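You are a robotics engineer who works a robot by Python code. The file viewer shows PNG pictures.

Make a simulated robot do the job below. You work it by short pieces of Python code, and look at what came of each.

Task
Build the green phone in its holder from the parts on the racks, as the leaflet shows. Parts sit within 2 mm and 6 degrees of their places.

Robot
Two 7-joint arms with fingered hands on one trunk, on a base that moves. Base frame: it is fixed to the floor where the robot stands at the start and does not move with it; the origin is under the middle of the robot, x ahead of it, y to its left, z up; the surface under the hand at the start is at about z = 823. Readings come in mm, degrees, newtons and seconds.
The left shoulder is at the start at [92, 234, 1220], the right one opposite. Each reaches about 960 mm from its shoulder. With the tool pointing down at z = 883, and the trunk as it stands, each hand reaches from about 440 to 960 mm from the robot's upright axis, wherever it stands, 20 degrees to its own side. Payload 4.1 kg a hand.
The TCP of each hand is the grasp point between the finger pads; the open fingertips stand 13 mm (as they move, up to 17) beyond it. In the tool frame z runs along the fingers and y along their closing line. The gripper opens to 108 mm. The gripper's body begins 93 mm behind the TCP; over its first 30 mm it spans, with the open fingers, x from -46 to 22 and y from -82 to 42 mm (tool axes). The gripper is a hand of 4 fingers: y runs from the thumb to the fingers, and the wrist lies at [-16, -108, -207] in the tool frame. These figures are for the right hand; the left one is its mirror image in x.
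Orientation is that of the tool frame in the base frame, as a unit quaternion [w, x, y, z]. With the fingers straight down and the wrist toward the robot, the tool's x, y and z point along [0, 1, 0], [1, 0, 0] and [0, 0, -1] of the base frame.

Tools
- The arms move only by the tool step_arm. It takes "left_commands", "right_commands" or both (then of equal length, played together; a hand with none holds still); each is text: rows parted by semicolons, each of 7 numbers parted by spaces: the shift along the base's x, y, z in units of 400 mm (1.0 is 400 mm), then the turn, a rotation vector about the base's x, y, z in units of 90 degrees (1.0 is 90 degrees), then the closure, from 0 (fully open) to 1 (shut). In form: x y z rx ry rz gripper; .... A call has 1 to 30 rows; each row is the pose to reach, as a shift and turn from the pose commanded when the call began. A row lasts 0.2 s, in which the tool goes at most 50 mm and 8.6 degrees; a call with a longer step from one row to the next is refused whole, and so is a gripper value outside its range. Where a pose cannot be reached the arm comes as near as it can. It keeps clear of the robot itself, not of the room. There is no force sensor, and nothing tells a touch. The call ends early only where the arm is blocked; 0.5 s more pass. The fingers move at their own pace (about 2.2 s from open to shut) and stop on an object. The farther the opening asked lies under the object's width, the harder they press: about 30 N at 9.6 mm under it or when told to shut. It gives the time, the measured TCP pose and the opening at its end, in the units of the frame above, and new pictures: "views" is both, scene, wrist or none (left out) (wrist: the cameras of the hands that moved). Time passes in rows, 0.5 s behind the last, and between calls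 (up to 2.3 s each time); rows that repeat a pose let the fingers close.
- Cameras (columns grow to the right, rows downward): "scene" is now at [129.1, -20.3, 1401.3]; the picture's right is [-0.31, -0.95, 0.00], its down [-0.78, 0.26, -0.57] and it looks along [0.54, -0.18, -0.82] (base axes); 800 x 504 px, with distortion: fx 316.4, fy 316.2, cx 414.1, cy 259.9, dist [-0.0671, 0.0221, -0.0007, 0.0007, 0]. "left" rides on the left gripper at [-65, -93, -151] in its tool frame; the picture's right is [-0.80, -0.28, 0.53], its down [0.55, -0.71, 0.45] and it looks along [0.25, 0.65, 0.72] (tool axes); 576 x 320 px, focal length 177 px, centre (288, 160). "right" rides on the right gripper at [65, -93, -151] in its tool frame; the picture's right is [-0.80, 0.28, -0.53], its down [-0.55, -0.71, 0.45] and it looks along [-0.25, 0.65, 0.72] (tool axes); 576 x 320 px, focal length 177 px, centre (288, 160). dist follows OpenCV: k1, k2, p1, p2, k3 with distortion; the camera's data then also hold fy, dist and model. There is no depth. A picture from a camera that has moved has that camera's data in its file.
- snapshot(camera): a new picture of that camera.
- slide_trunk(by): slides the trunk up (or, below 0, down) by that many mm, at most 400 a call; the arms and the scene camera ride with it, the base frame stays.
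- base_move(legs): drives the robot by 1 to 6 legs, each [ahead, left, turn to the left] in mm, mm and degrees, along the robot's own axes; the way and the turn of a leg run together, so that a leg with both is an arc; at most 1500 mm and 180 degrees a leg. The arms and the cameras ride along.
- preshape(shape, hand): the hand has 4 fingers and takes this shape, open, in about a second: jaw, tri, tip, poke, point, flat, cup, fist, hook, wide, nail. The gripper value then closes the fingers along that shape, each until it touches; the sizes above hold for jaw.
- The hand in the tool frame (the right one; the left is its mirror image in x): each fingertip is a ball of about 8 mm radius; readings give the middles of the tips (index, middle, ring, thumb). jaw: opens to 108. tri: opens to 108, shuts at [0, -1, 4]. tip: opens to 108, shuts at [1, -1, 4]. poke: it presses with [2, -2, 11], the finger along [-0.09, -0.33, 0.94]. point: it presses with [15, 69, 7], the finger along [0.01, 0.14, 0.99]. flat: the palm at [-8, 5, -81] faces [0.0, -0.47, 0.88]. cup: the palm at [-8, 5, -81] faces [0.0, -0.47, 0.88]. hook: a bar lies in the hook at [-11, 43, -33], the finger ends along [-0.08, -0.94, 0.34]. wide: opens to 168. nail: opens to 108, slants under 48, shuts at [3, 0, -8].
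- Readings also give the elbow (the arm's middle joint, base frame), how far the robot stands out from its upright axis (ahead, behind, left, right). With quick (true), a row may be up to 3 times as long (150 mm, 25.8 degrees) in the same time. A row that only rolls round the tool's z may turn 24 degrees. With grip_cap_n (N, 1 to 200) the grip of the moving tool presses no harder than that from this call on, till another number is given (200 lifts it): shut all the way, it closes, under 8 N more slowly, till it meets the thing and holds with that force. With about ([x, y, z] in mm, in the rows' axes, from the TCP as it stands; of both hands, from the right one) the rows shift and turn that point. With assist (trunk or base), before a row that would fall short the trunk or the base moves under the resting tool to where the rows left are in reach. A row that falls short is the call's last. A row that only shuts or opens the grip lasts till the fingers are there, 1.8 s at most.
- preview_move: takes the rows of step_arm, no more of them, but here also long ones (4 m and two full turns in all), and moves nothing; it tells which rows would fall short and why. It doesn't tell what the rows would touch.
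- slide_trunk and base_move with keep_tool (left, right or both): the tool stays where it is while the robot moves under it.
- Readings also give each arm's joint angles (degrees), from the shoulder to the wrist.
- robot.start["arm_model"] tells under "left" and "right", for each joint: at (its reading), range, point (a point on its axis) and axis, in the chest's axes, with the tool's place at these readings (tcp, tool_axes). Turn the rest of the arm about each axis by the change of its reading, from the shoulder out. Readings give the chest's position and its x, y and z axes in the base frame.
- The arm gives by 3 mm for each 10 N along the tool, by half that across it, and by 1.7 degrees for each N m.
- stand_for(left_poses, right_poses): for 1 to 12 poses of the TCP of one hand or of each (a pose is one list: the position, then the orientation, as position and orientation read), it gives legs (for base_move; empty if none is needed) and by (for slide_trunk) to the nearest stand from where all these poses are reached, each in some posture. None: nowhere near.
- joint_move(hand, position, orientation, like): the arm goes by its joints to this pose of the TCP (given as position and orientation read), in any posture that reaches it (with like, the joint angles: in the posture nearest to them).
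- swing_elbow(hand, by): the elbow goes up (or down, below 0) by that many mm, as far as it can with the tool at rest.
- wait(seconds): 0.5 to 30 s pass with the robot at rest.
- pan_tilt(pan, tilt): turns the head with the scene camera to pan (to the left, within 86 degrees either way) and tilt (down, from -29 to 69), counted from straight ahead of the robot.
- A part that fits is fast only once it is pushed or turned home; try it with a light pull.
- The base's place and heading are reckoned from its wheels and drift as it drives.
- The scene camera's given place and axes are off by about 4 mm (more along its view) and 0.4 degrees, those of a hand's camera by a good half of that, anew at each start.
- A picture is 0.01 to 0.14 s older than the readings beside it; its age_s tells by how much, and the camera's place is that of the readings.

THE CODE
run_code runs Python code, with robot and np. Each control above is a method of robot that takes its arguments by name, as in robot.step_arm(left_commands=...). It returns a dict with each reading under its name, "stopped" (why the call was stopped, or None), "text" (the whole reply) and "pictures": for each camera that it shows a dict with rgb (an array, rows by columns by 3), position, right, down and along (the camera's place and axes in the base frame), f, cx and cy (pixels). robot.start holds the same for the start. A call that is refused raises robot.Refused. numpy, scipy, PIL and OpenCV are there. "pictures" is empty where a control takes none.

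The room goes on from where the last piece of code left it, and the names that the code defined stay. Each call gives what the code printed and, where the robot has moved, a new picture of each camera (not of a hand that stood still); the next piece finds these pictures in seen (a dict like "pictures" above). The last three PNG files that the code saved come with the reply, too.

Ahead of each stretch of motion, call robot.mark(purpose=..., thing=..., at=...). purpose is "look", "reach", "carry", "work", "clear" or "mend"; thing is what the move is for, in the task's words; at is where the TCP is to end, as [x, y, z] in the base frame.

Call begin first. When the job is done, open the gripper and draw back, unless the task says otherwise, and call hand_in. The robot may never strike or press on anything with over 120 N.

Request:
begin()

```text
The code runs in /workdir/runs/start0.
clock: 0.0
left_position: [689.7, 37.8, 1157.3]
left_orientation: [0.001, 0.708, 0.707, -0.001]
left_opening: 107.6
left_shape: jaw
left_fingertips: [[-9.3, 59.9, 4.3], [9.9, 60.7, 4.5], [28.5, 62.3, 0.3], [7.3, -61.1, 2.0]]
left_joint angles: [80.9, 35.1, -49.8, 104.7, 53.9, -103.6, 72.8]
left_elbow: [461.0, 335.8, 1212.3]
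right_position: [468.5, -445.9, 1098.2]
right_orientation: [-0.001, 0.707, 0.707, 0.0]
right_opening: 107.5
right_shape: jaw
right_fingertips: [[9.6, 60.9, 4.0], [-10.7, 61.8, 4.0], [-28.4, 61.8, -0.5], [-7.5, -60.9, 1.4]]
right_joint angles: [5.0, 146.7, -35.0, 137.7, 53.8, -5.6, 80.8]
right_elbow: [77.0, -463.1, 1515.4]
trunk travel left (down, up): [-710.0, 230.0]
robot x, y, heading: [-3.8, 2.1, -0.1]
stands out: [770.0, 289.0, 409.0, 541.0]
chest position: [8.5, 2.0, 1203.6]
chest axes: [[1.0, 0.0003, -0.0069], [-0.0003, 1.0, -0.0018], [0.0069, 0.0018, 1.0]]
head pan, tilt: [-18.3, 55.0]
at 0 s; pictures: scene, right, left
```

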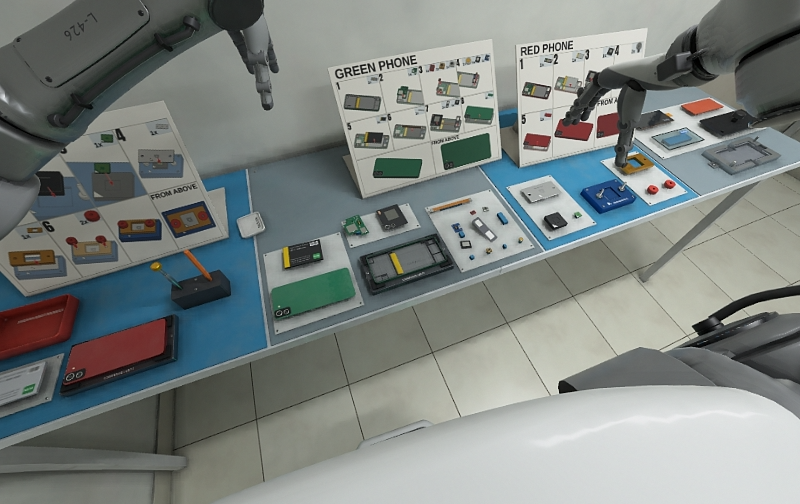

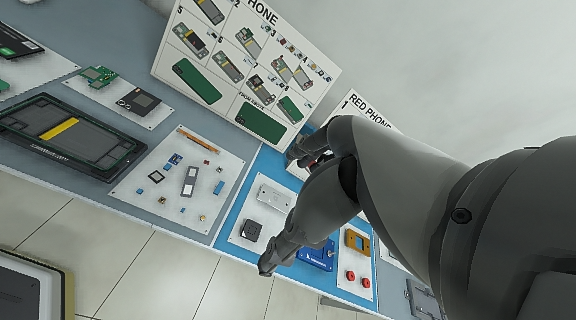

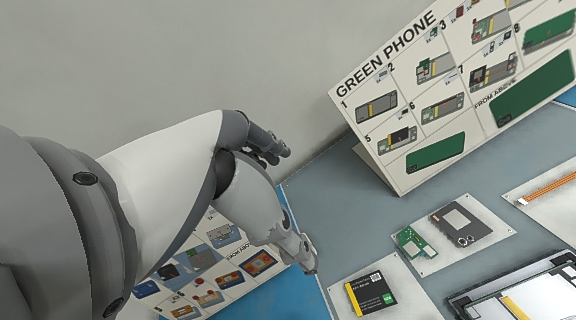

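```python
import numpy as np, cv2, os
from PIL import Image
S=robot.start
print(S.keys())
for k,v in S['pictures'].items():
    print(k,{a:(b if a!='rgb' else b.shape) for a,b in v.items()})
def crop(rgb,box,s,name):
    im=Image.fromarray(rgb).crop(box); im=im.resize((im.width*s,im.height*s),Image.BICUBIC); im.save(name)
crop(S['pictures']['scene']['rgb'],(320,30,520,210),6,'a.png')
crop(S['pictures']['scene']['rgb'],(250,180,550,340),5,'b.png')
crop(S['pictures']['left']['rgb'],(320,0,576,200),5,'c.png')
print(S['arm_model'])
```

```text
dict_keys(['stopped', 'text', 'clock', 'left_position', 'left_orientation', 'left_opening', 'left_shape', 'left_fingertips', 'left_joint angles', 'left_elbow', 'right_position', 'right_orientation', 'right_opening', 'right_shape', 'right_fingertips', 'right_joint angles', 'right_elbow', 'trunk travel left (down, up)', 'robot x, y, heading', 'stands out', 'chest position', 'chest axes', 'head pan, tilt', 'pictures', 'arm_model'])
scene {'position': array([ 129.1,  -20.3, 1401.3]), 'right': array([-0.3132, -0.9497,  0.0038]), 'down': array([-0.7816,  0.2555, -0.569 ]), 'along': array([ 0.5394, -0.1812, -0.8223]), 'f': 316.4, 'cx': 414.1, 'cy': 259.9, 'fy': 316.2, 'dist': array([-0.0671,  0.0221, -0.0007,  0.0007,  0.    ]), 'model': 'radial', 'age_s': 0.037, 'rgb': (504, 800, 3)}
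right {'position': array([ 375.4, -381.1, 1249.8]), 'right': array([ 0.2862, -0.7975,  0.5312]), 'down': array([-0.7057, -0.5505, -0.4461]), 'along': array([ 0.6481, -0.2472, -0.7202]), 'f': 177.1, 'cx': 288.0, 'cy': 160.0, 'age_s': 0.033, 'rgb': (320, 576, 3)}
left {'position': array([ 595.9,  -26.1, 1310.1]), 'right': array([-0.2841, -0.7982, -0.5312]), 'down': array([-0.7059,  0.549 , -0.4475]), 'along': array([ 0.6488,  0.2479, -0.7195]), 'f': 177.1, 'cx': 288.0, 'cy': 160.0, 'age_s': 0.048, 'rgb': (320, 576, 3)}
{'left': {'at': [80.87, 35.1, -49.83, 104.66, 53.95, -103.57, 72.84], 'range': [[-66.0, 170.0], [-23.0, 147.0], [-147.0, 147.0], [2.0, 144.0], [-164.0, 164.0], [-115.0, 115.0], [-172.0, 172.0]], 'point': [[61.7, 163.5, 0.6], [83.0, 231.7, 18.3], [191.0, 270.6, 13.0], [453.3, 333.8, 11.9], [493.4, 238.9, 51.3], [561.4, 49.3, 170.0], [595.0, 49.5, 126.5]], 'axis': [[0.0021, -0.9548, -0.2972], [0.1522, -0.2934, 0.9438], [-0.9398, -0.3385, 0.0463], [0.081, -0.3525, -0.9323], [-0.0832, 0.9297, -0.3587], [-0.7554, -0.2936, -0.5858], [-0.6123, -0.0022, 0.7906]], 'slides': [False, False, False, False, False, False, False], 'tcp': [672.3, 33.7, -35.6], 'tool_axes': [[-0.0002, 1.0, 0.0026], [0.9999, 0.0001, 0.0132], [0.0132, 0.0026, -0.9999]]}, 'right': {'at': [4.95, 146.71, -35.03, 137.68, 53.84, -5.58, 80.83], 'range': [[-66.0, 170.0], [-23.0, 147.0], [-147.0, 147.0], [2.0, 144.0], [-164.0, 164.0], [-115.0, 115.0], [-172.0, 172.0]], 'point': [[61.7, -167.8, 0.0], [63.5, -241.3, 0.0], [56.6, -304.6, 95.6], [67.3, -466.8, 311.0], [151.6, -478.7, 240.9], [341.9, -467.0, 105.7], [375.5, -466.8, 62.2]], 'axis': [[-0.002, -0.9559, 0.2938], [-0.9957, -0.0254, -0.0894], [-0.0607, -0.5511, 0.8322], [0.514, 0.6975, 0.4994], [0.6209, 0.0992, -0.7776], [0.7811, -0.1615, 0.6032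], [0.6116, 0.0032, -0.7912]], 'slides': [False, False, False, False, False, False, False], 'tcp': [452.6, -450.0, -99.9], 'tool_axes': [[-0.0002, 1.0, 0.0039], [0.9999, 0.0002, 0.0123], [0.0123, 0.0039, -0.9999]]}}
at 0 s; pictures: a.png, b.png, c.png
```

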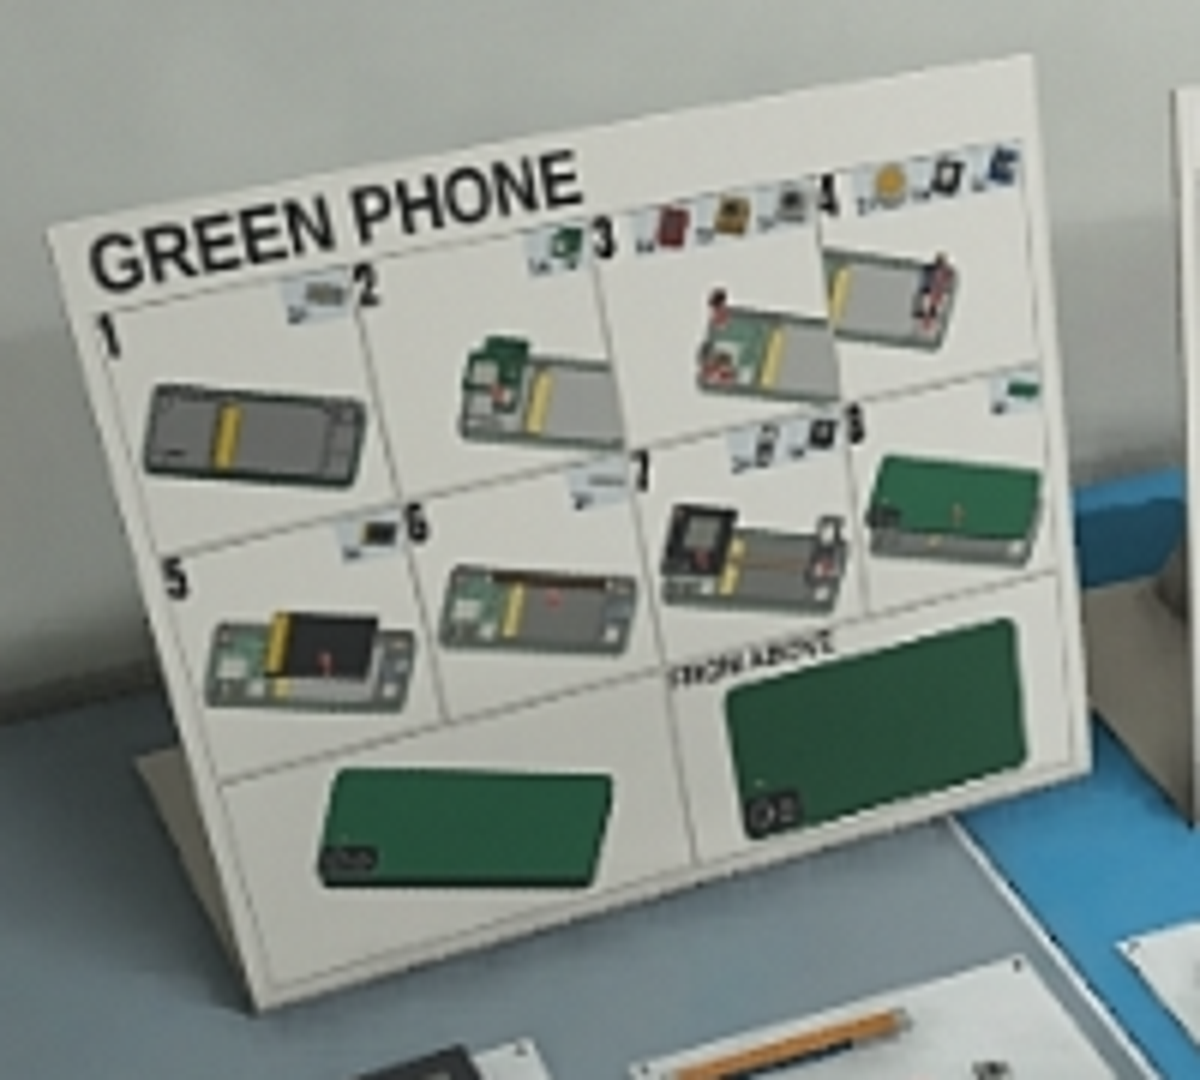

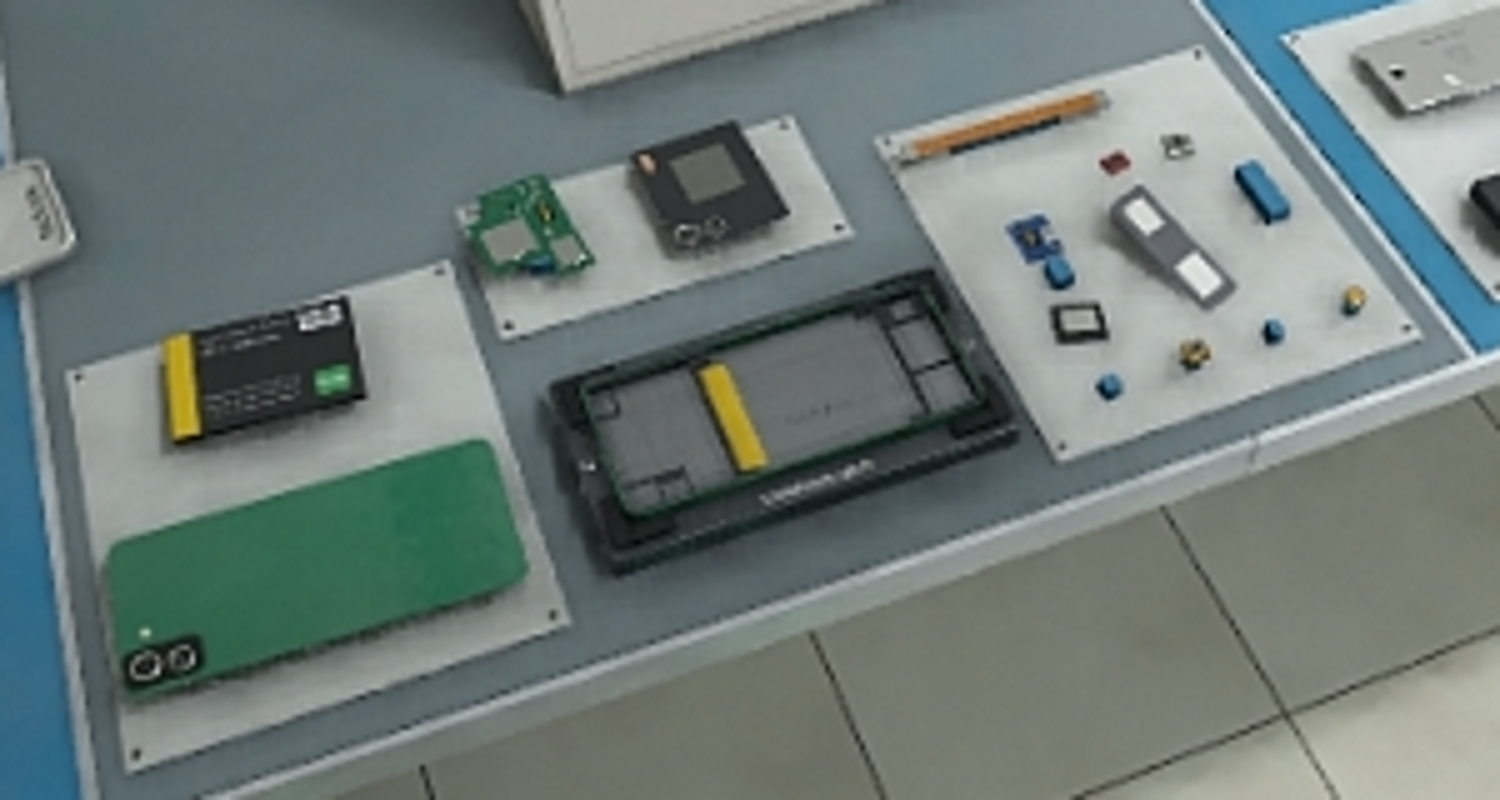

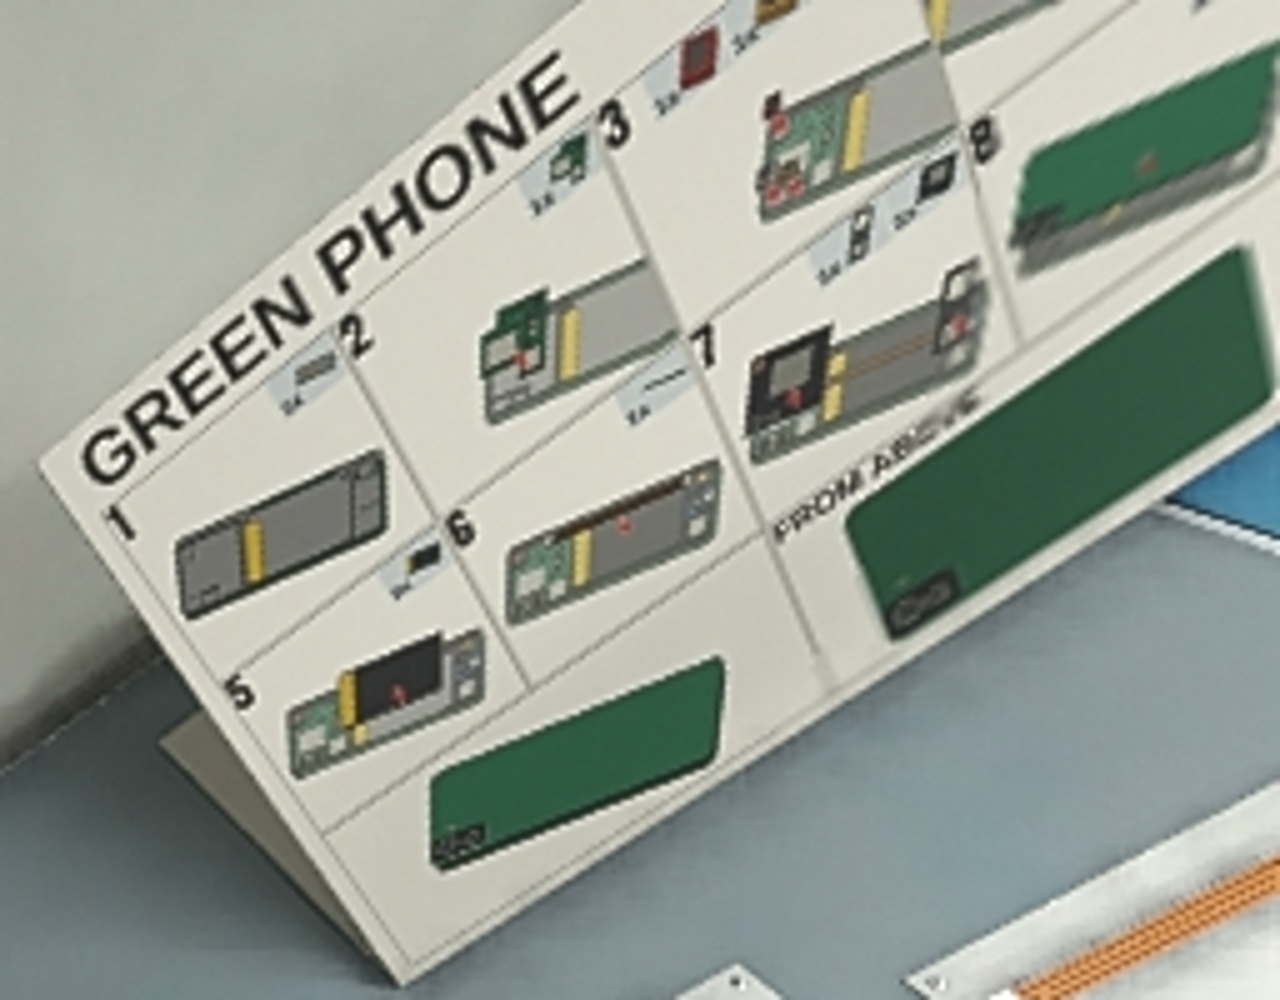

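```python
from scipy.spatial.transform import Rotation as Rot
def camR(c):
    R=np.array([c['right'],c['down'],c['along']],float)
    u,s,vt=np.linalg.svd(R); return u@vt
def proj(c,P):
    P=np.atleast_2d(np.array(P,float)); X=(P-c['position'])@camR(c).T
    x=X[:,0]/X[:,2]; y=X[:,1]/X[:,2]
    if 'dist' in c and c['dist'] is not None:
        k1,k2,p1,p2,k3=c['dist']; r2=x*x+y*y; d=1+k1*r2+k2*r2*r2+k3*r2**3
        x,y=x*d+2*p1*x*y+p2*(r2+2*x*x), y*d+p1*(r2+2*y*y)+2*p2*x*y
    return np.stack([c['cx']+c['f']*x,c['cy']+c.get('fy',c['f'])*y],1)
def ray(c,uv):
    uv=np.atleast_2d(np.array(uv,float))
    xd=(uv[:,0]-c['cx'])/c['f']; yd=(uv[:,1]-c['cy'])/c.get('fy',c['f'])
    x,y=xd.copy(),yd.copy()
    if 'dist' in c and c['dist'] is not None:
        k1,k2,p1,p2,k3=c['dist']
        for i in range(30):
            r2=x*x+y*y; d=1+k1*r2+k2*r2*r2+k3*r2**3
            x,y=(xd-(2*p1*x*y+p2*(r2+2*x*x)))/d,(yd-(p1*(r2+2*y*y)+2*p2*x*y))/d
    D=np.stack([x,y,np.ones_like(x)],1)@camR(c); return D/np.linalg.norm(D,axis=1)[:,None]
def onz(c,uv,z):
    D=ray(c,uv); t=(z-c['position'][2])/D[:,2]; return c['position']+D*t[:,None]
def ortho(c,x0,x1,y0,y1,z,s,name=None,grid=10,interp=cv2.INTER_CUBIC):
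    # picture: up=+x, left=+y
    H=int((x1-x0)*s); W=int((y1-y0)*s)
    xs=x1-(np.arange(H)+.5)/s; ys=y1-(np.arange(W)+.5)/s
    X,Y=np.meshgrid(xs,ys,indexing='ij'); P=np.stack([X.ravel(),Y.ravel(),np.full(X.size,z)],1)
    uv=proj(c,P).astype(np.float32)
    im=cv2.remap(np.ascontiguousarray(c['rgb']),uv[:,0].reshape(H,W),uv[:,1].reshape(H,W),interp)
    if grid:
        for x in np.arange(np.ceil(x0/grid)*grid,x1,grid):
            r=int((x1-x)*s); cv2.line(im,(0,r),(8,r),(255,0,0),1); cv2.line(im,(W-8,r),(W,r),(255,0,0),1); cv2.putText(im,str(int(x)),(9,r+4),0,0.4,(255,0,0),1)
        for y in np.arange(np.ceil(y0/grid)*grid,y1,grid):
            r=int((y1-y)*s); cv2.line(im,(r,0),(r,8),(255,0,0),1); cv2.line(im,(r,H-8),(r,H),(255,0,0),1); cv2.putText(im,str(int(y)),(r-15,20),0,0.4,(255,0,0),1)
    if name: Image.fromarray(im).save(name)
    return im
c=S['pictures']['scene']
ortho(c,350,850,-450,200,823,2,'a.png',50)
ortho(S['pictures']['right'],350,850,-450,200,823,2,'b.png',50)
ortho(S['pictures']['left'],350,850,-450,200,823,2,'c.png',50)
import time
```

```text
at 0 s; pictures: a.png, b.png, c.png
```

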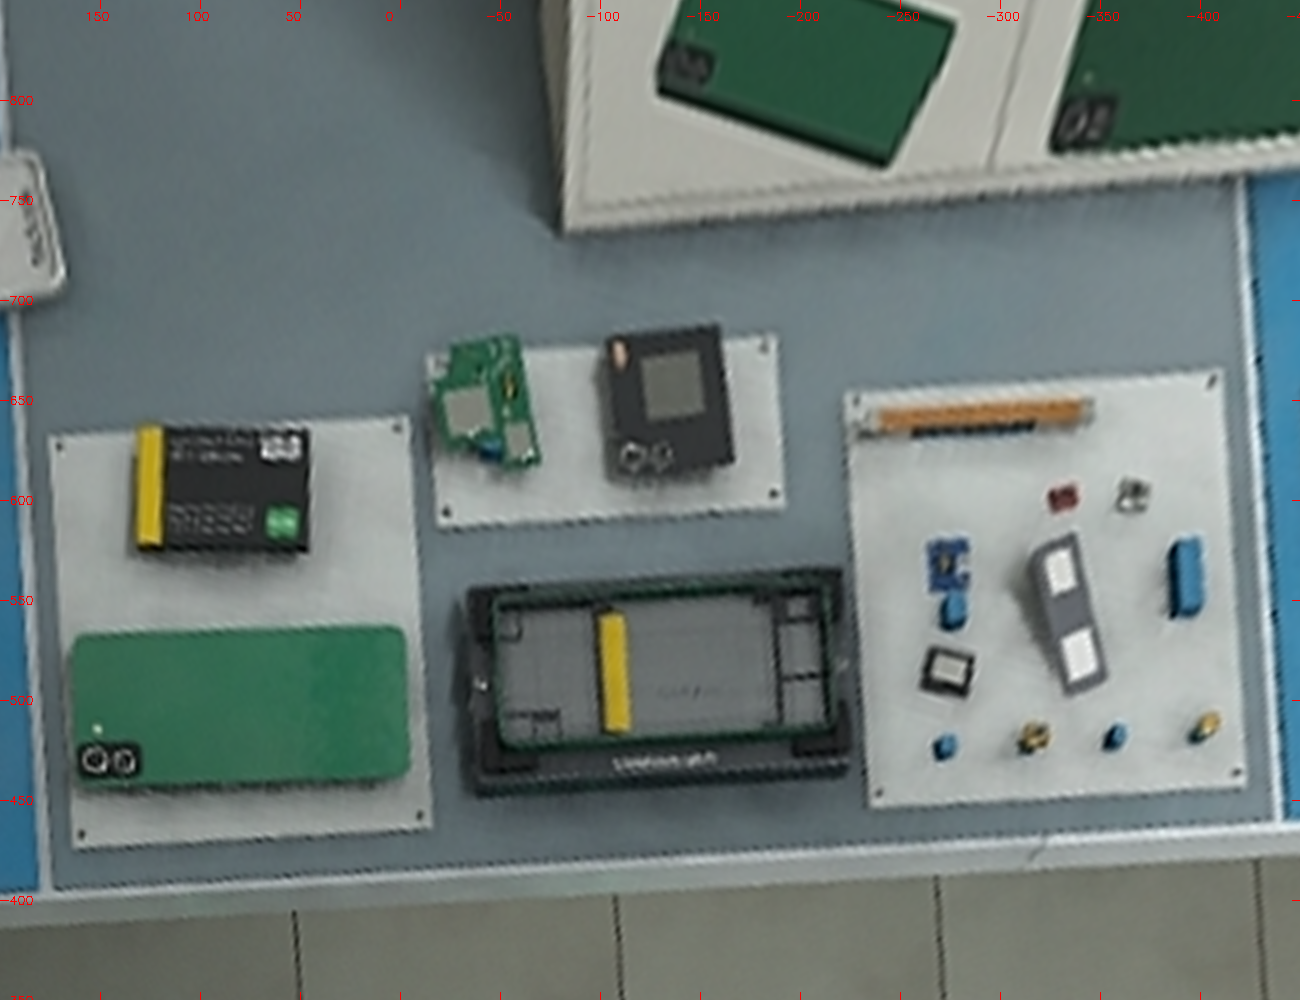

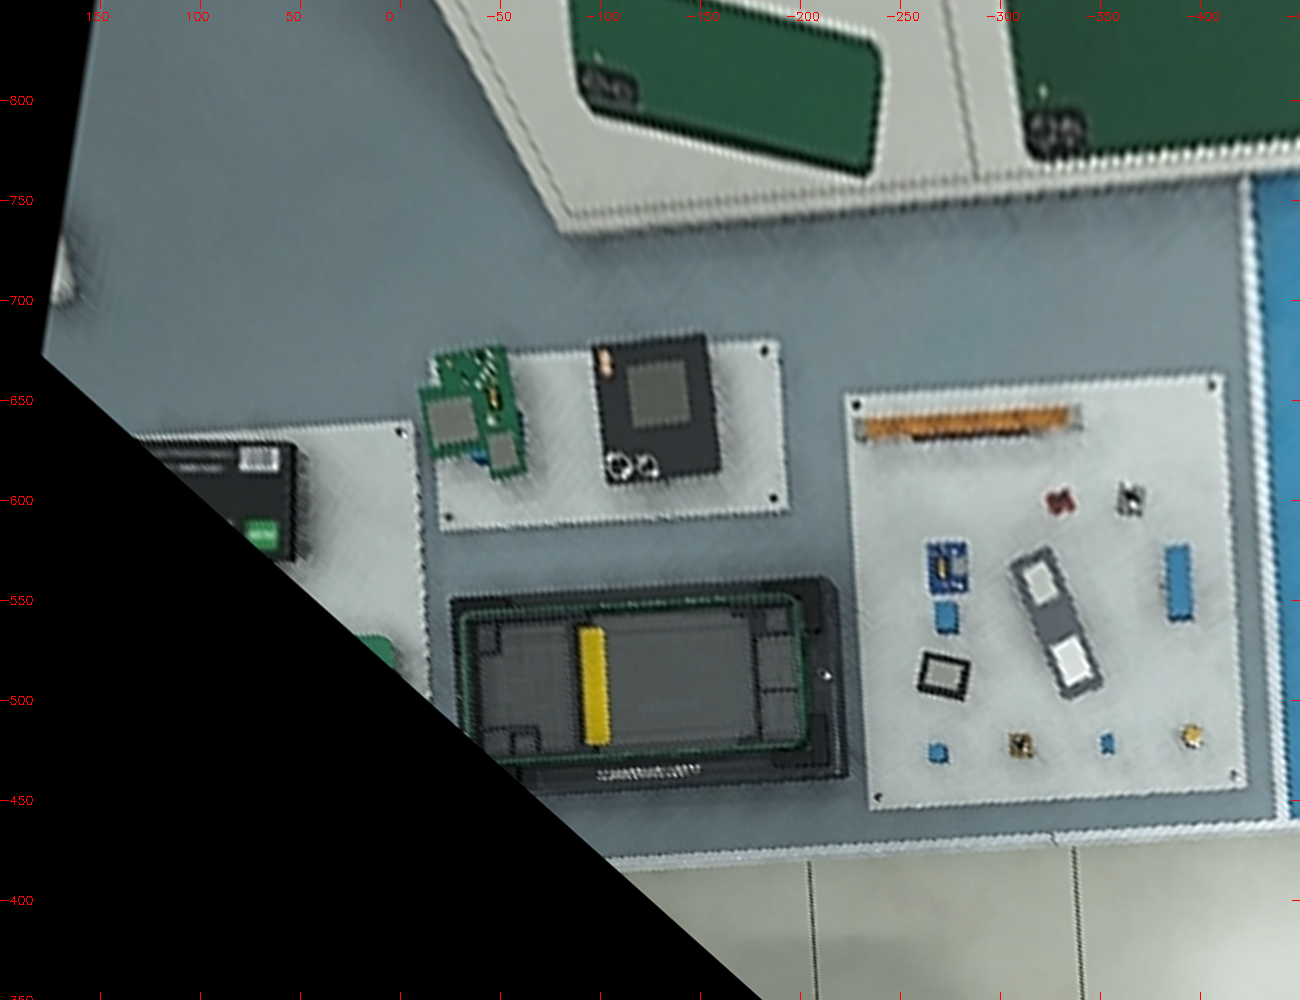

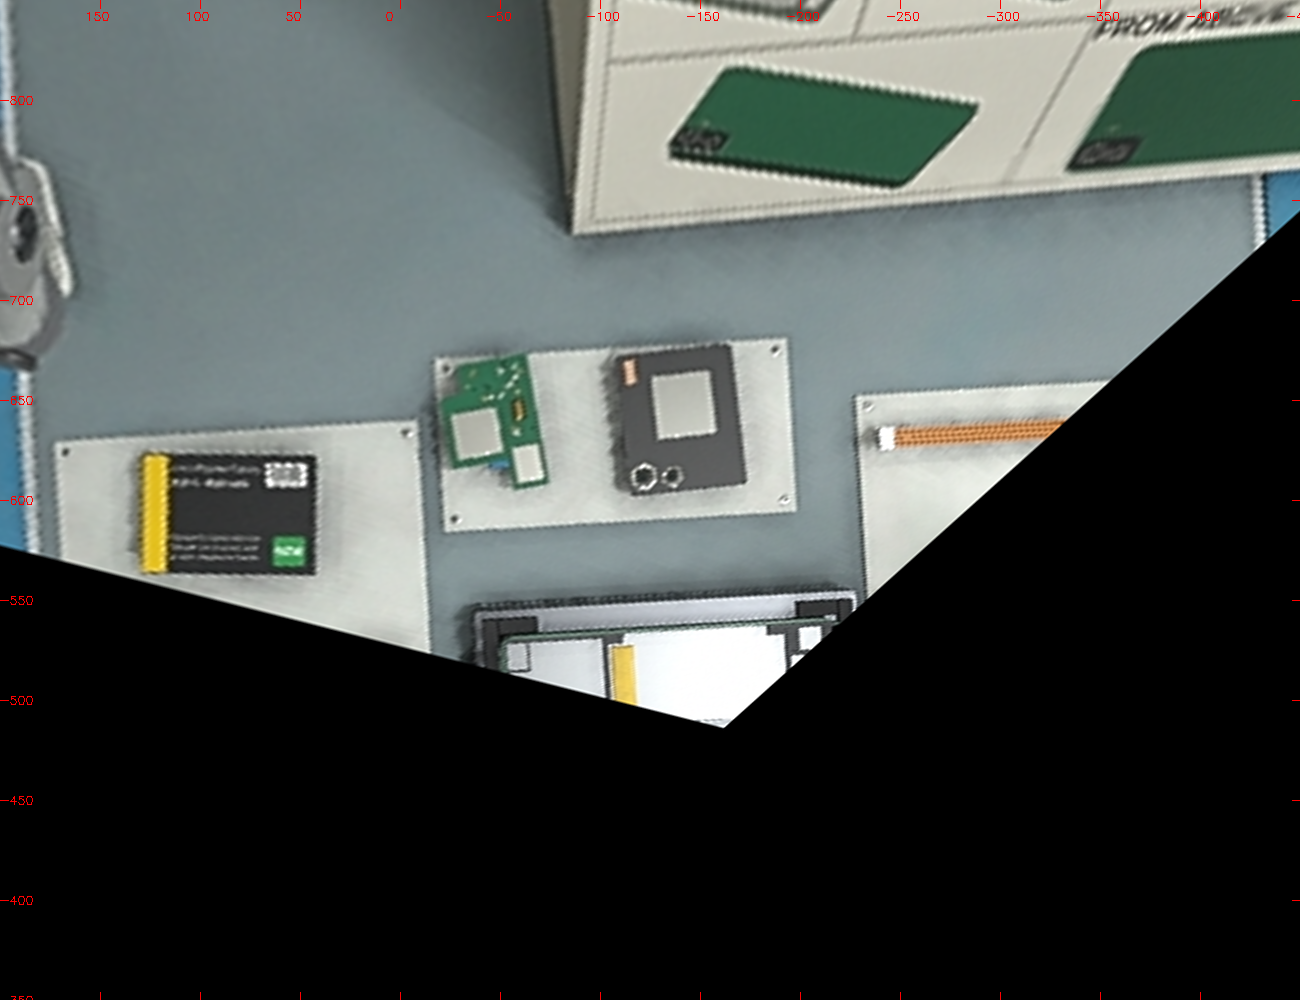

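```python
def snap(cam,n=6):
    ims=[];c=None
    for i in range(n):
        r=robot.snapshot(camera=cam); c=r['pictures'][cam]; ims.append(c['rgb'].astype(np.float32))
    c=dict(c); c['sd']=float(np.std(ims,axis=0).mean()); c['avg']=np.mean(ims,0); c['rgb']=np.clip(c['avg']+.5,0,255).astype(np.uint8); c['cam']=cam
    c['read']={k:v for k,v in r.items() if k not in('pictures',)}
    return c
V={}
for cam in ['scene','left','right']:
    V['0'+cam]=snap(cam,6); print(cam,V['0'+cam]['sd'],V['0'+cam]['position'])
print(V['0right']['read'])
def tri(obs):
    A=np.zeros((3,3));b=np.zeros(3)
    for c,uv in obs:
        d=ray(c,uv)[0]; M=np.eye(3)-np.outer(d,d); A+=M; b+=M@c['position']
    P=np.linalg.solve(A,b); return P,[np.round(proj(c,P)[0]-uv,1) for c,uv in obs]
sc,le,ri=V['0scene'],V['0left'],V['0right']
print(tri([(sc,(327.7,67.5)),(le,(327.5,92.5))]))
print(tri([(sc,(363,198)),(le,(400.5,197)),(ri,(151,73))]))
print(tri([(sc,(491.7,39)),(ri,(341,69))]))
print(tri([(sc,(501.5,158.5)),(ri,(283,153))]))
crop(ri['rgb'],(90,100,270,250),7,'a.png')
crop(ri['rgb'],(140,0,350,160),6,'b.png')
crop(sc['rgb'],(415,180,545,280),10,'c.png')
```

```text
scene 0.6633679270744324 [ 129.1  -20.3 1401.3]
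left 4.16502046585083 [ 595.9  -26.1 1310.1]
right 7.561542510986328 [ 375.4 -381.1 1249.8]
{'stopped': None, 'text': 'taken', 'taken': ''}
(array([ 883.44071666,  -71.72861098, 1085.13424681]), [array([ 0.6, -0.3]), array([-0.5,  0.6])])
(array([731.28068983, -84.96667304, 827.36681041]), [array([ 0.7, -0.7]), array([-0.9,  0.1]), array([-0.6,  0.4])])
(array([ 905.10254225, -479.14638685, 1089.1987413 ]), [array([ 0. , -0.1]), array([-0.1,  0. ])])
(array([ 772.80096627, -502.31588646,  821.35895913]), [array([-0.2, -0.3]), array([-0.1,  0.3])])
at 0 s; pictures: a.png, b.png, c.png
```

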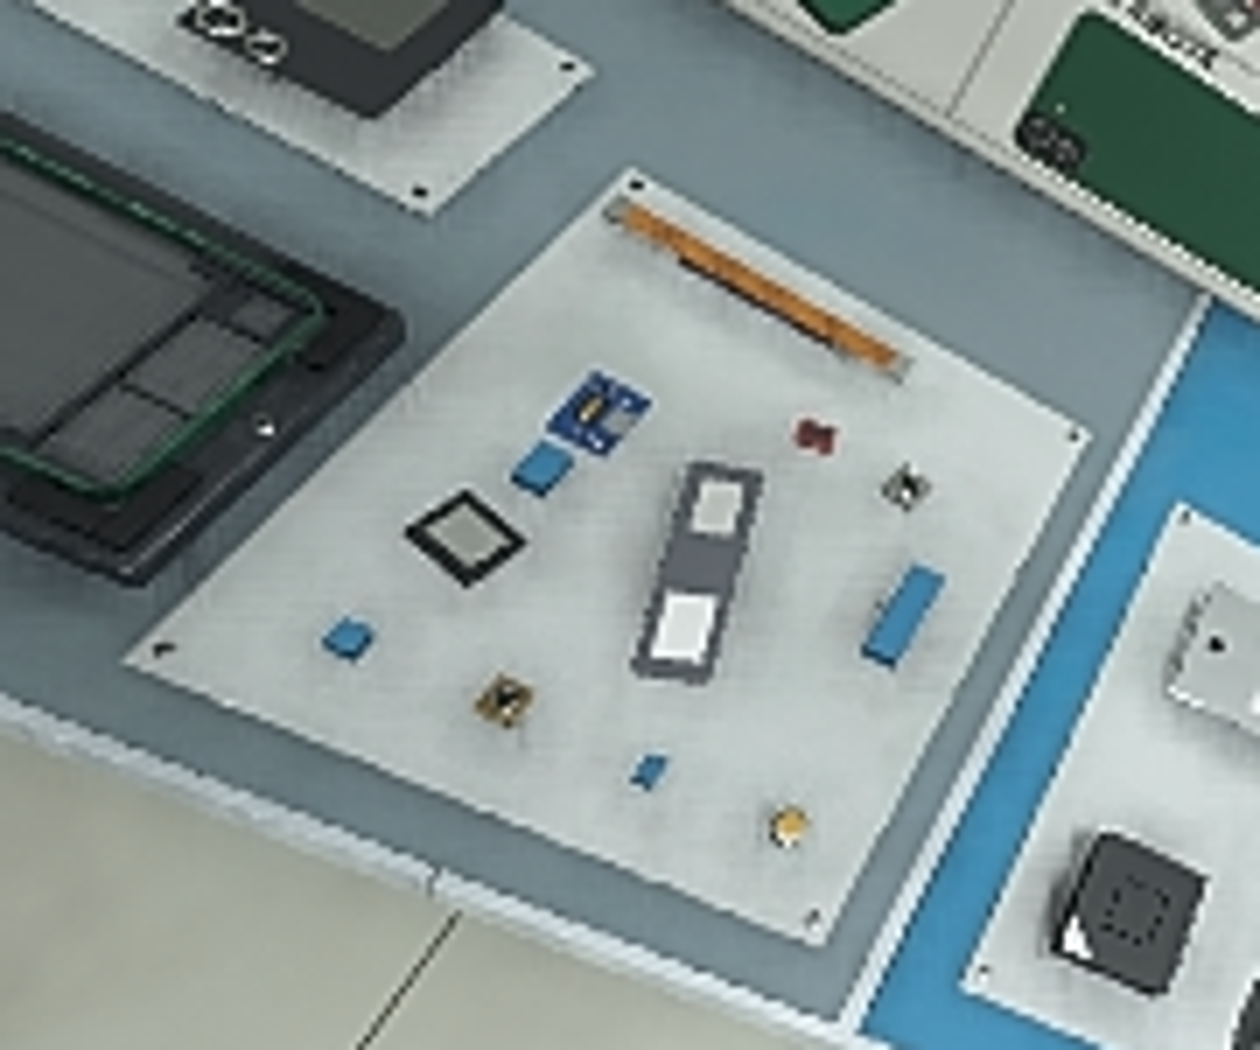

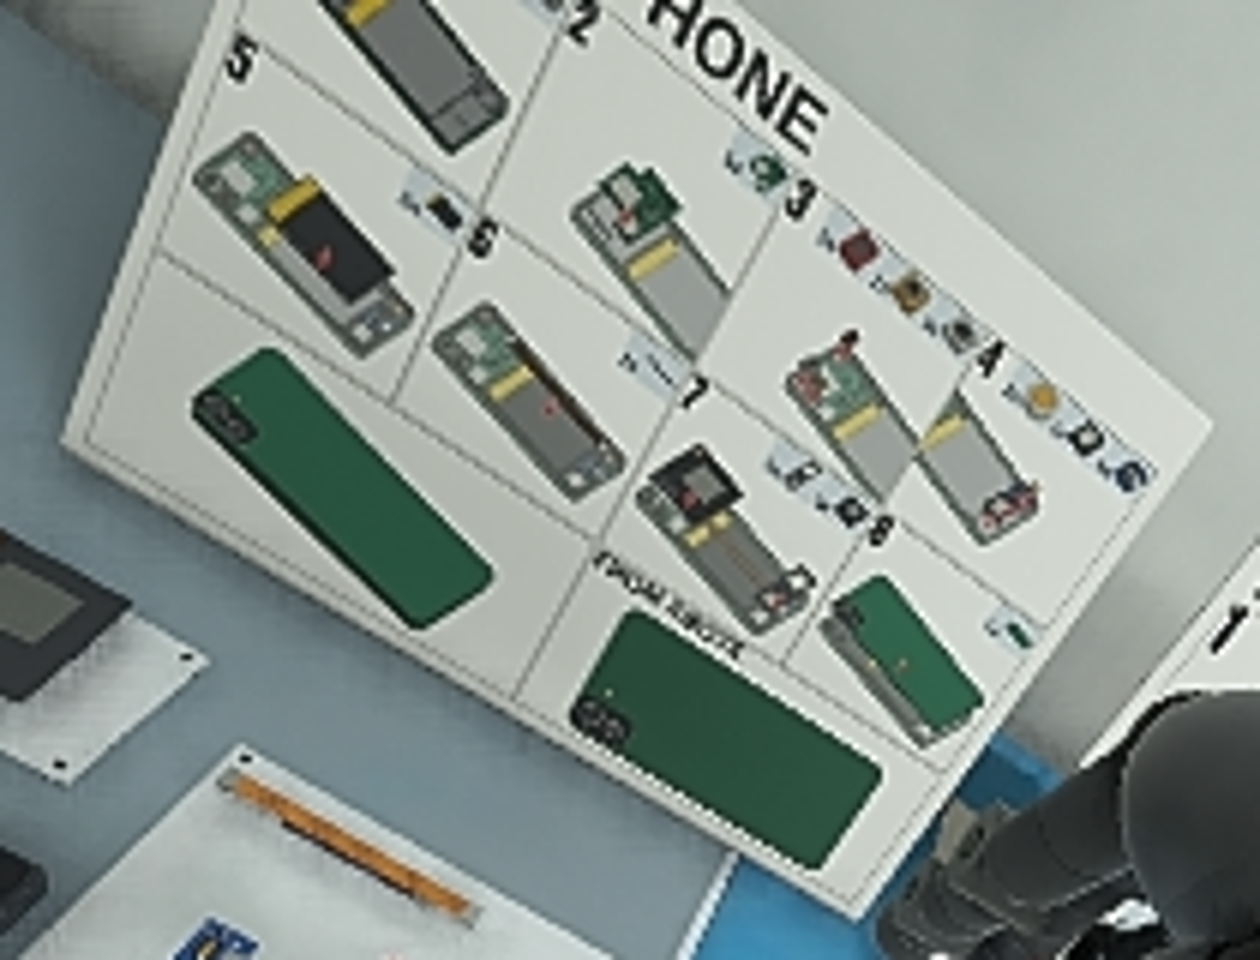

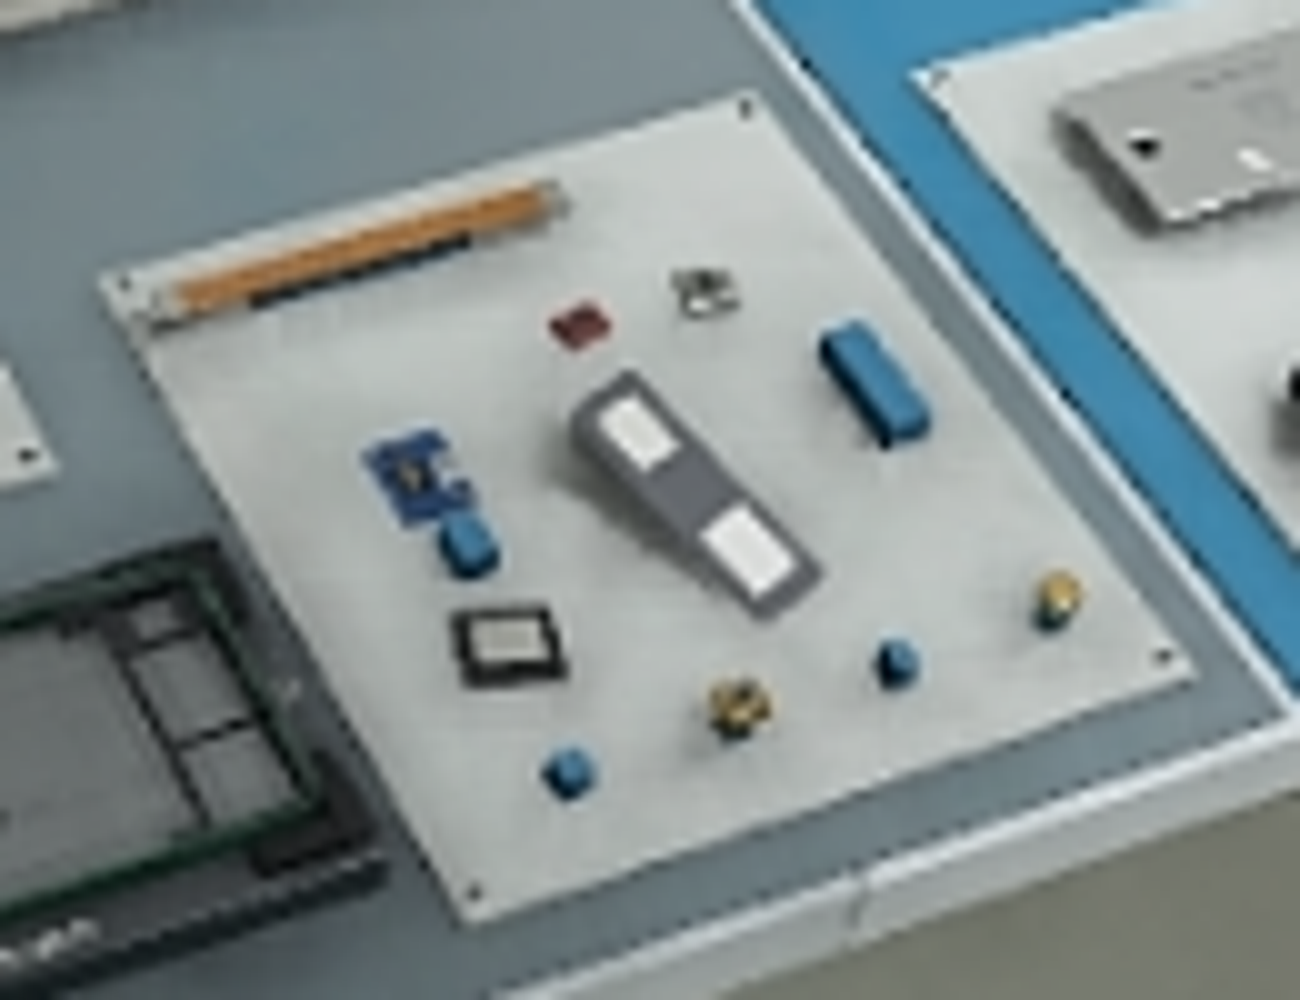

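```python
from scipy.optimize import least_squares, minimize
R0=np.array([[0,1,0],[1,0,0],[0,0,-1.]]).T
def q2R(q): return Rot.from_quat([q[1],q[2],q[3],q[0]]).as_matrix()
def R2q(R):
    q=Rot.from_matrix(R).as_quat(); return [float(q[3]),float(q[0]),float(q[1]),float(q[2])]
def Rv(v): return Rot.from_rotvec(np.radians(np.array(v,float))).as_matrix()
def Rz(a): return Rv([0,0,a])
MOUNT={}
for h in['left','right']:
    c=S['pictures'][h]; R=q2R(S[h+'_orientation']); p=np.array(S[h+'_position'])
    MOUNT[h]=(R.T@(c['position']-p), camR(c)@R); print(h,MOUNT[h])
def fakecam(h,p,R):
    t,M=MOUNT[h]; C=M@R.T
    return dict(position=p+R@t,right=C[0],down=C[1],along=C[2],f=177.1,cx=288.,cy=160.)
# leaflet: 420 x 297 rectangle
obs=[(sc,(327.7,67.5),(0,1)),(le,(327.5,92.5),(0,1)),(sc,(363,198),(0,0)),(le,(400.5,197),(0,0)),(ri,(150.5,73),(0,0)),(sc,(491.7,39),(1,1)),(ri,(341.5,70),(1,1)),(sc,(501.5,158.5),(1,0)),(ri,(282.5,153),(1,0))]
def LF(x):
    R=Rz(x[3]); u=R@np.array([0,-1.,0]); v=R@np.array([np.sin(np.radians(x[4])),0,np.cos(np.radians(x[4]))]); return x[:3],u,v
def res(x):
    o,u,v=LF(x); return np.concatenate([proj(c,o+u*a*x[5]+v*b*x[6])[0]-uv for c,uv,(a,b) in obs])
r=least_squares(res,[731,-85,825,5,28,420,297]); print(r.x,np.abs(r.fun).max()); LX=r.x
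LO,LU,LV=LF(LX); LN=np.cross(LU,LV); print(LN)
def leaf(c,u0,u1,v0,v1,s,name=None):
    H=int((v1-v0)*s); W=int((u1-u0)*s)
    vs=v1-(np.arange(H)+.5)/s; us=u0+(np.arange(W)+.5)/s
    Vv,U=np.meshgrid(vs,us,indexing='ij'); P=LO+U.reshape(-1,1)*LU+Vv.reshape(-1,1)*LV
    uv=proj(c,P).astype(np.float32)
    im=cv2.remap(np.ascontiguousarray(c['rgb']),uv[:,0].reshape(H,W),uv[:,1].reshape(H,W),cv2.INTER_CUBIC)
    if name: Image.fromarray(im).save(name)
    return im
leaf(sc,0,420,0,300,3,'a.png'); leaf(le,0,420,0,300,3,'b.png');
```

```text
left (array([ -64.46420241,  -93.70928325, -152.6185665 ]), array([[-0.79710497, -0.28295502,  0.53344177],
       [ 0.54928548, -0.70671423,  0.4459153 ],
       [ 0.25081692,  0.64845312,  0.71874852]]))
right (array([  65.01426899,  -93.31426899, -151.37635888]), array([[-0.79668131,  0.28544553, -0.53274735],
       [-0.55107883, -0.70505713,  0.44632563],
       [-0.24821566,  0.64916507,  0.71900883]]))
[730.66699205 -84.85165133 827.78490927   4.73308849  30.7802187
 414.3973802  299.28162687] 0.8057897600637602
[-0.85620689 -0.07089085  0.51174628]
at 0 s; pictures: a.png, b.png
```

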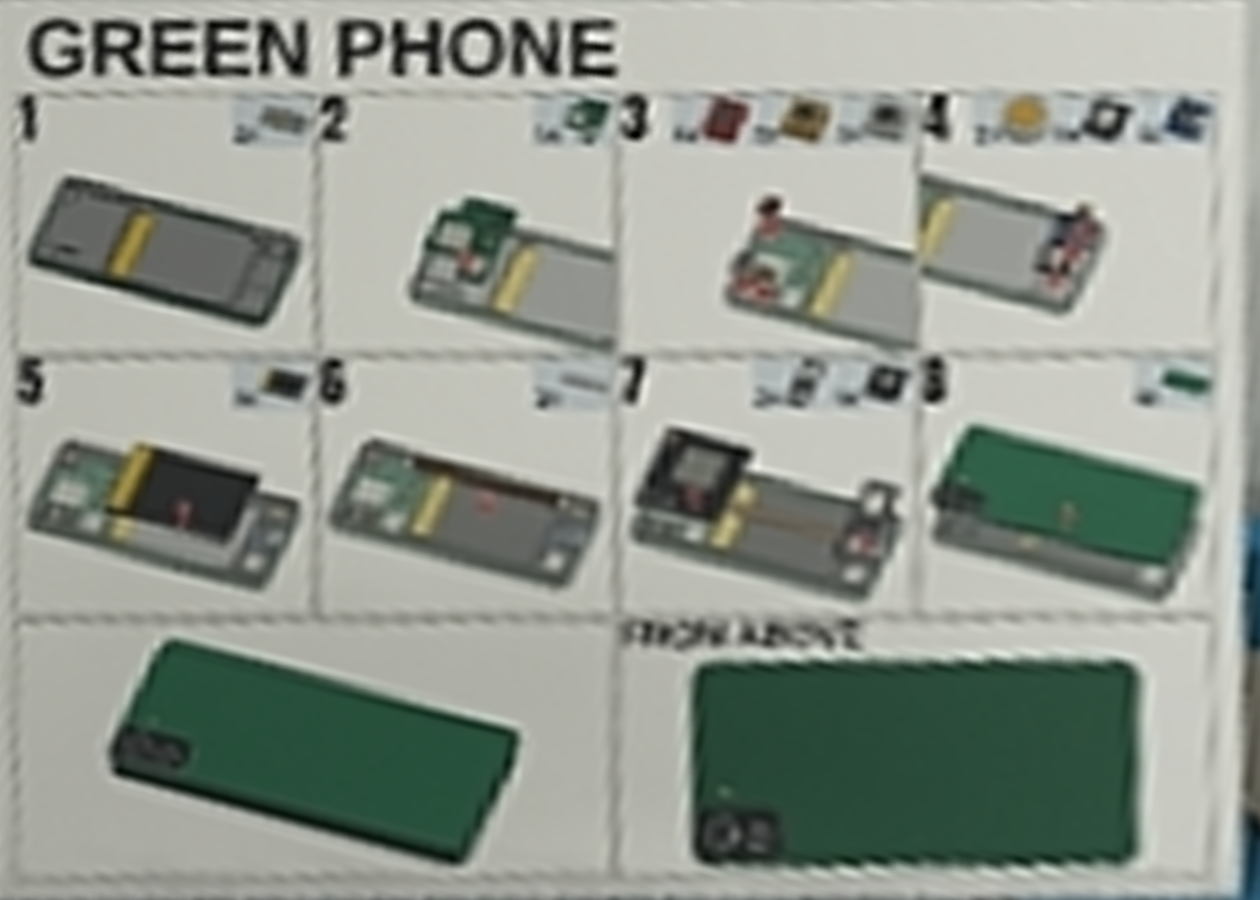

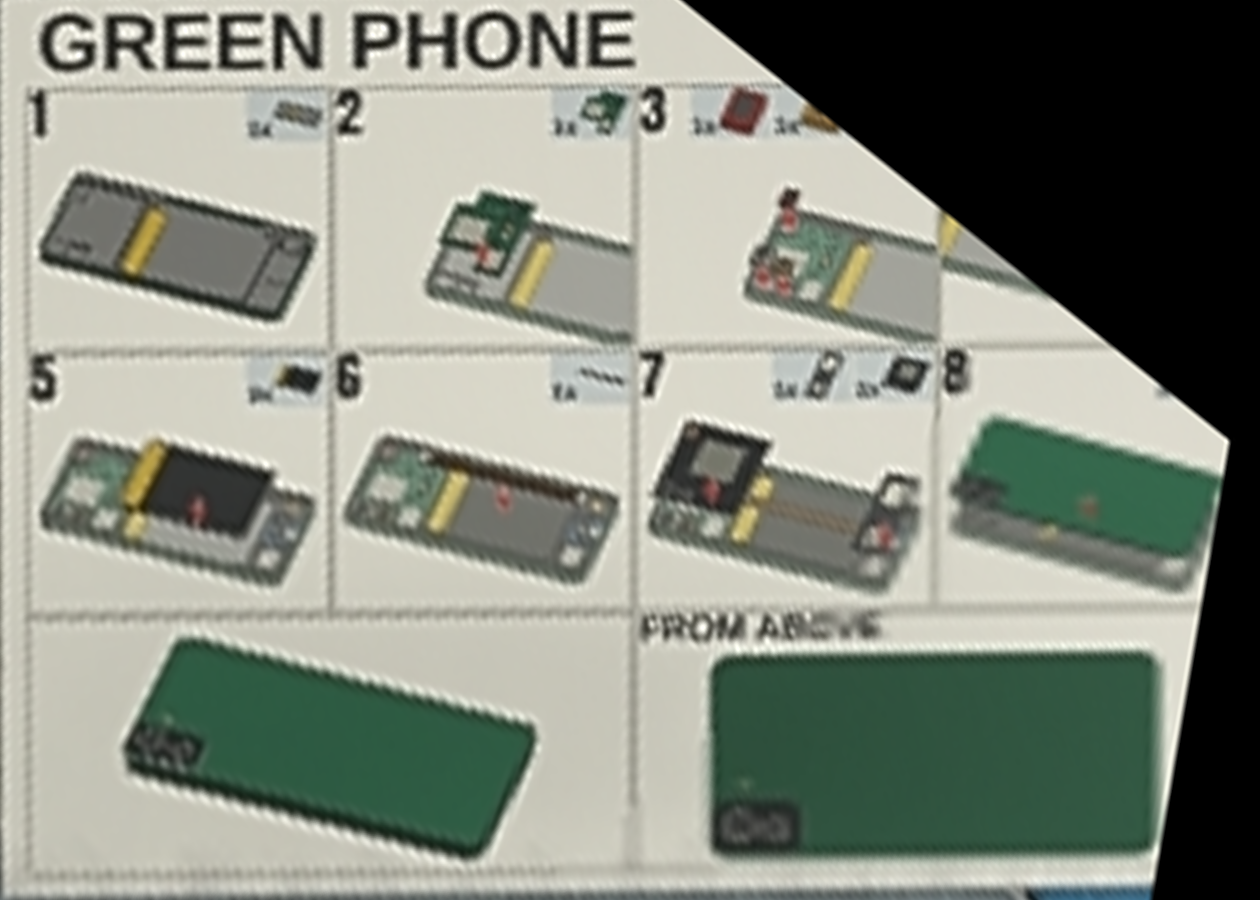

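```python
HAND=np.array([[x,y,z] for x in(-51,25) for y in(-70,78) for z in(-140,12)]+[[x,y,z] for x in(40,90) for y in(-120,-70) for z in(-180,-140)]+[[-16+a,-108+b,-207] for a in(-45,45) for b in(-45,45)],float)
pts=np.array([LO+LU*u+LV*v for u,v in[(235,190),(235,260),(375,190),(400,260),(210,105),(305,100),(305,170),(170,130)]])
def ev(x,h='right',pts=pts):
    p=x[:3]; R=Rv(x[3:6])@R0; c=fakecam(h,p,R); uv=proj(c,pts)
    J=np.stack([proj(c,pts+LU)-uv,proj(c,pts+LV)-uv],2); sv=np.linalg.svd(J,compute_uv=False)[:,1]
    H=HAND*([1,1,1] if h=='right' else [-1,1,1]); cl=(((H@R.T+p)-LO)@LN).min()
    return uv,sv,cl
def cost(x):
    uv,sv,cl=ev(x)
    pen=np.maximum(0,20-uv[:,0]).sum()+np.maximum(0,uv[:,0]-250).sum()+np.maximum(0,10-uv[:,1]).sum()+np.maximum(0,uv[:,1]-310).sum()
    return (1/sv).mean()+0.02*pen+0.05*max(0,45-cl)+ (np.linalg.norm(x[3:6])/110)**2
best=None
for i in range(12):
    x0=np.array([700,-450,1000,0,0,-30])+np.random.randn(6)*[30,40,30,15,15,15]
    r=minimize(cost,x0,method='Nelder-Mead',options=dict(maxiter=2500))
    if best is None or r.fun<best.fun: best=r
print(best.x.round(),best.fun,ev(best.x)); print(fakecam('right',best.x[:3],Rv(best.x[3:])@R0))
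```

```text
[ 718. -464.  969.   17.   -7.  -41.] 1.3096036366861716 (array([[ 88.19819191, 106.81323431],
       [ 41.50348072,  10.09772742],
       [237.74313449,  96.08165381],
       [249.99989155,  32.74700518],
       [ 95.55401402, 192.66923145],
       [195.48090354, 171.82621636],
       [180.86638961, 118.67352178],
       [ 20.00011611, 184.37453091]]), array([1.07080209, 1.33818634, 0.74664789, 0.75615193, 0.84799547,
       0.68827276, 0.85942741, 1.02248172]), np.float64(45.00000213047126))
{'position': array([ 657.61257824, -390.470906  , 1132.24129887]), 'right': array([-0.40357596, -0.87702815,  0.2606685 ]), 'down': array([-0.77990727,  0.1807865 , -0.5992169 ]), 'along': array([ 0.47840474, -0.44512679, -0.75696172]), 'f': 177.1, 'cx': 288.0, 'cy': 160.0}
at 0 s; pictures: none, as the robot has not moved
```

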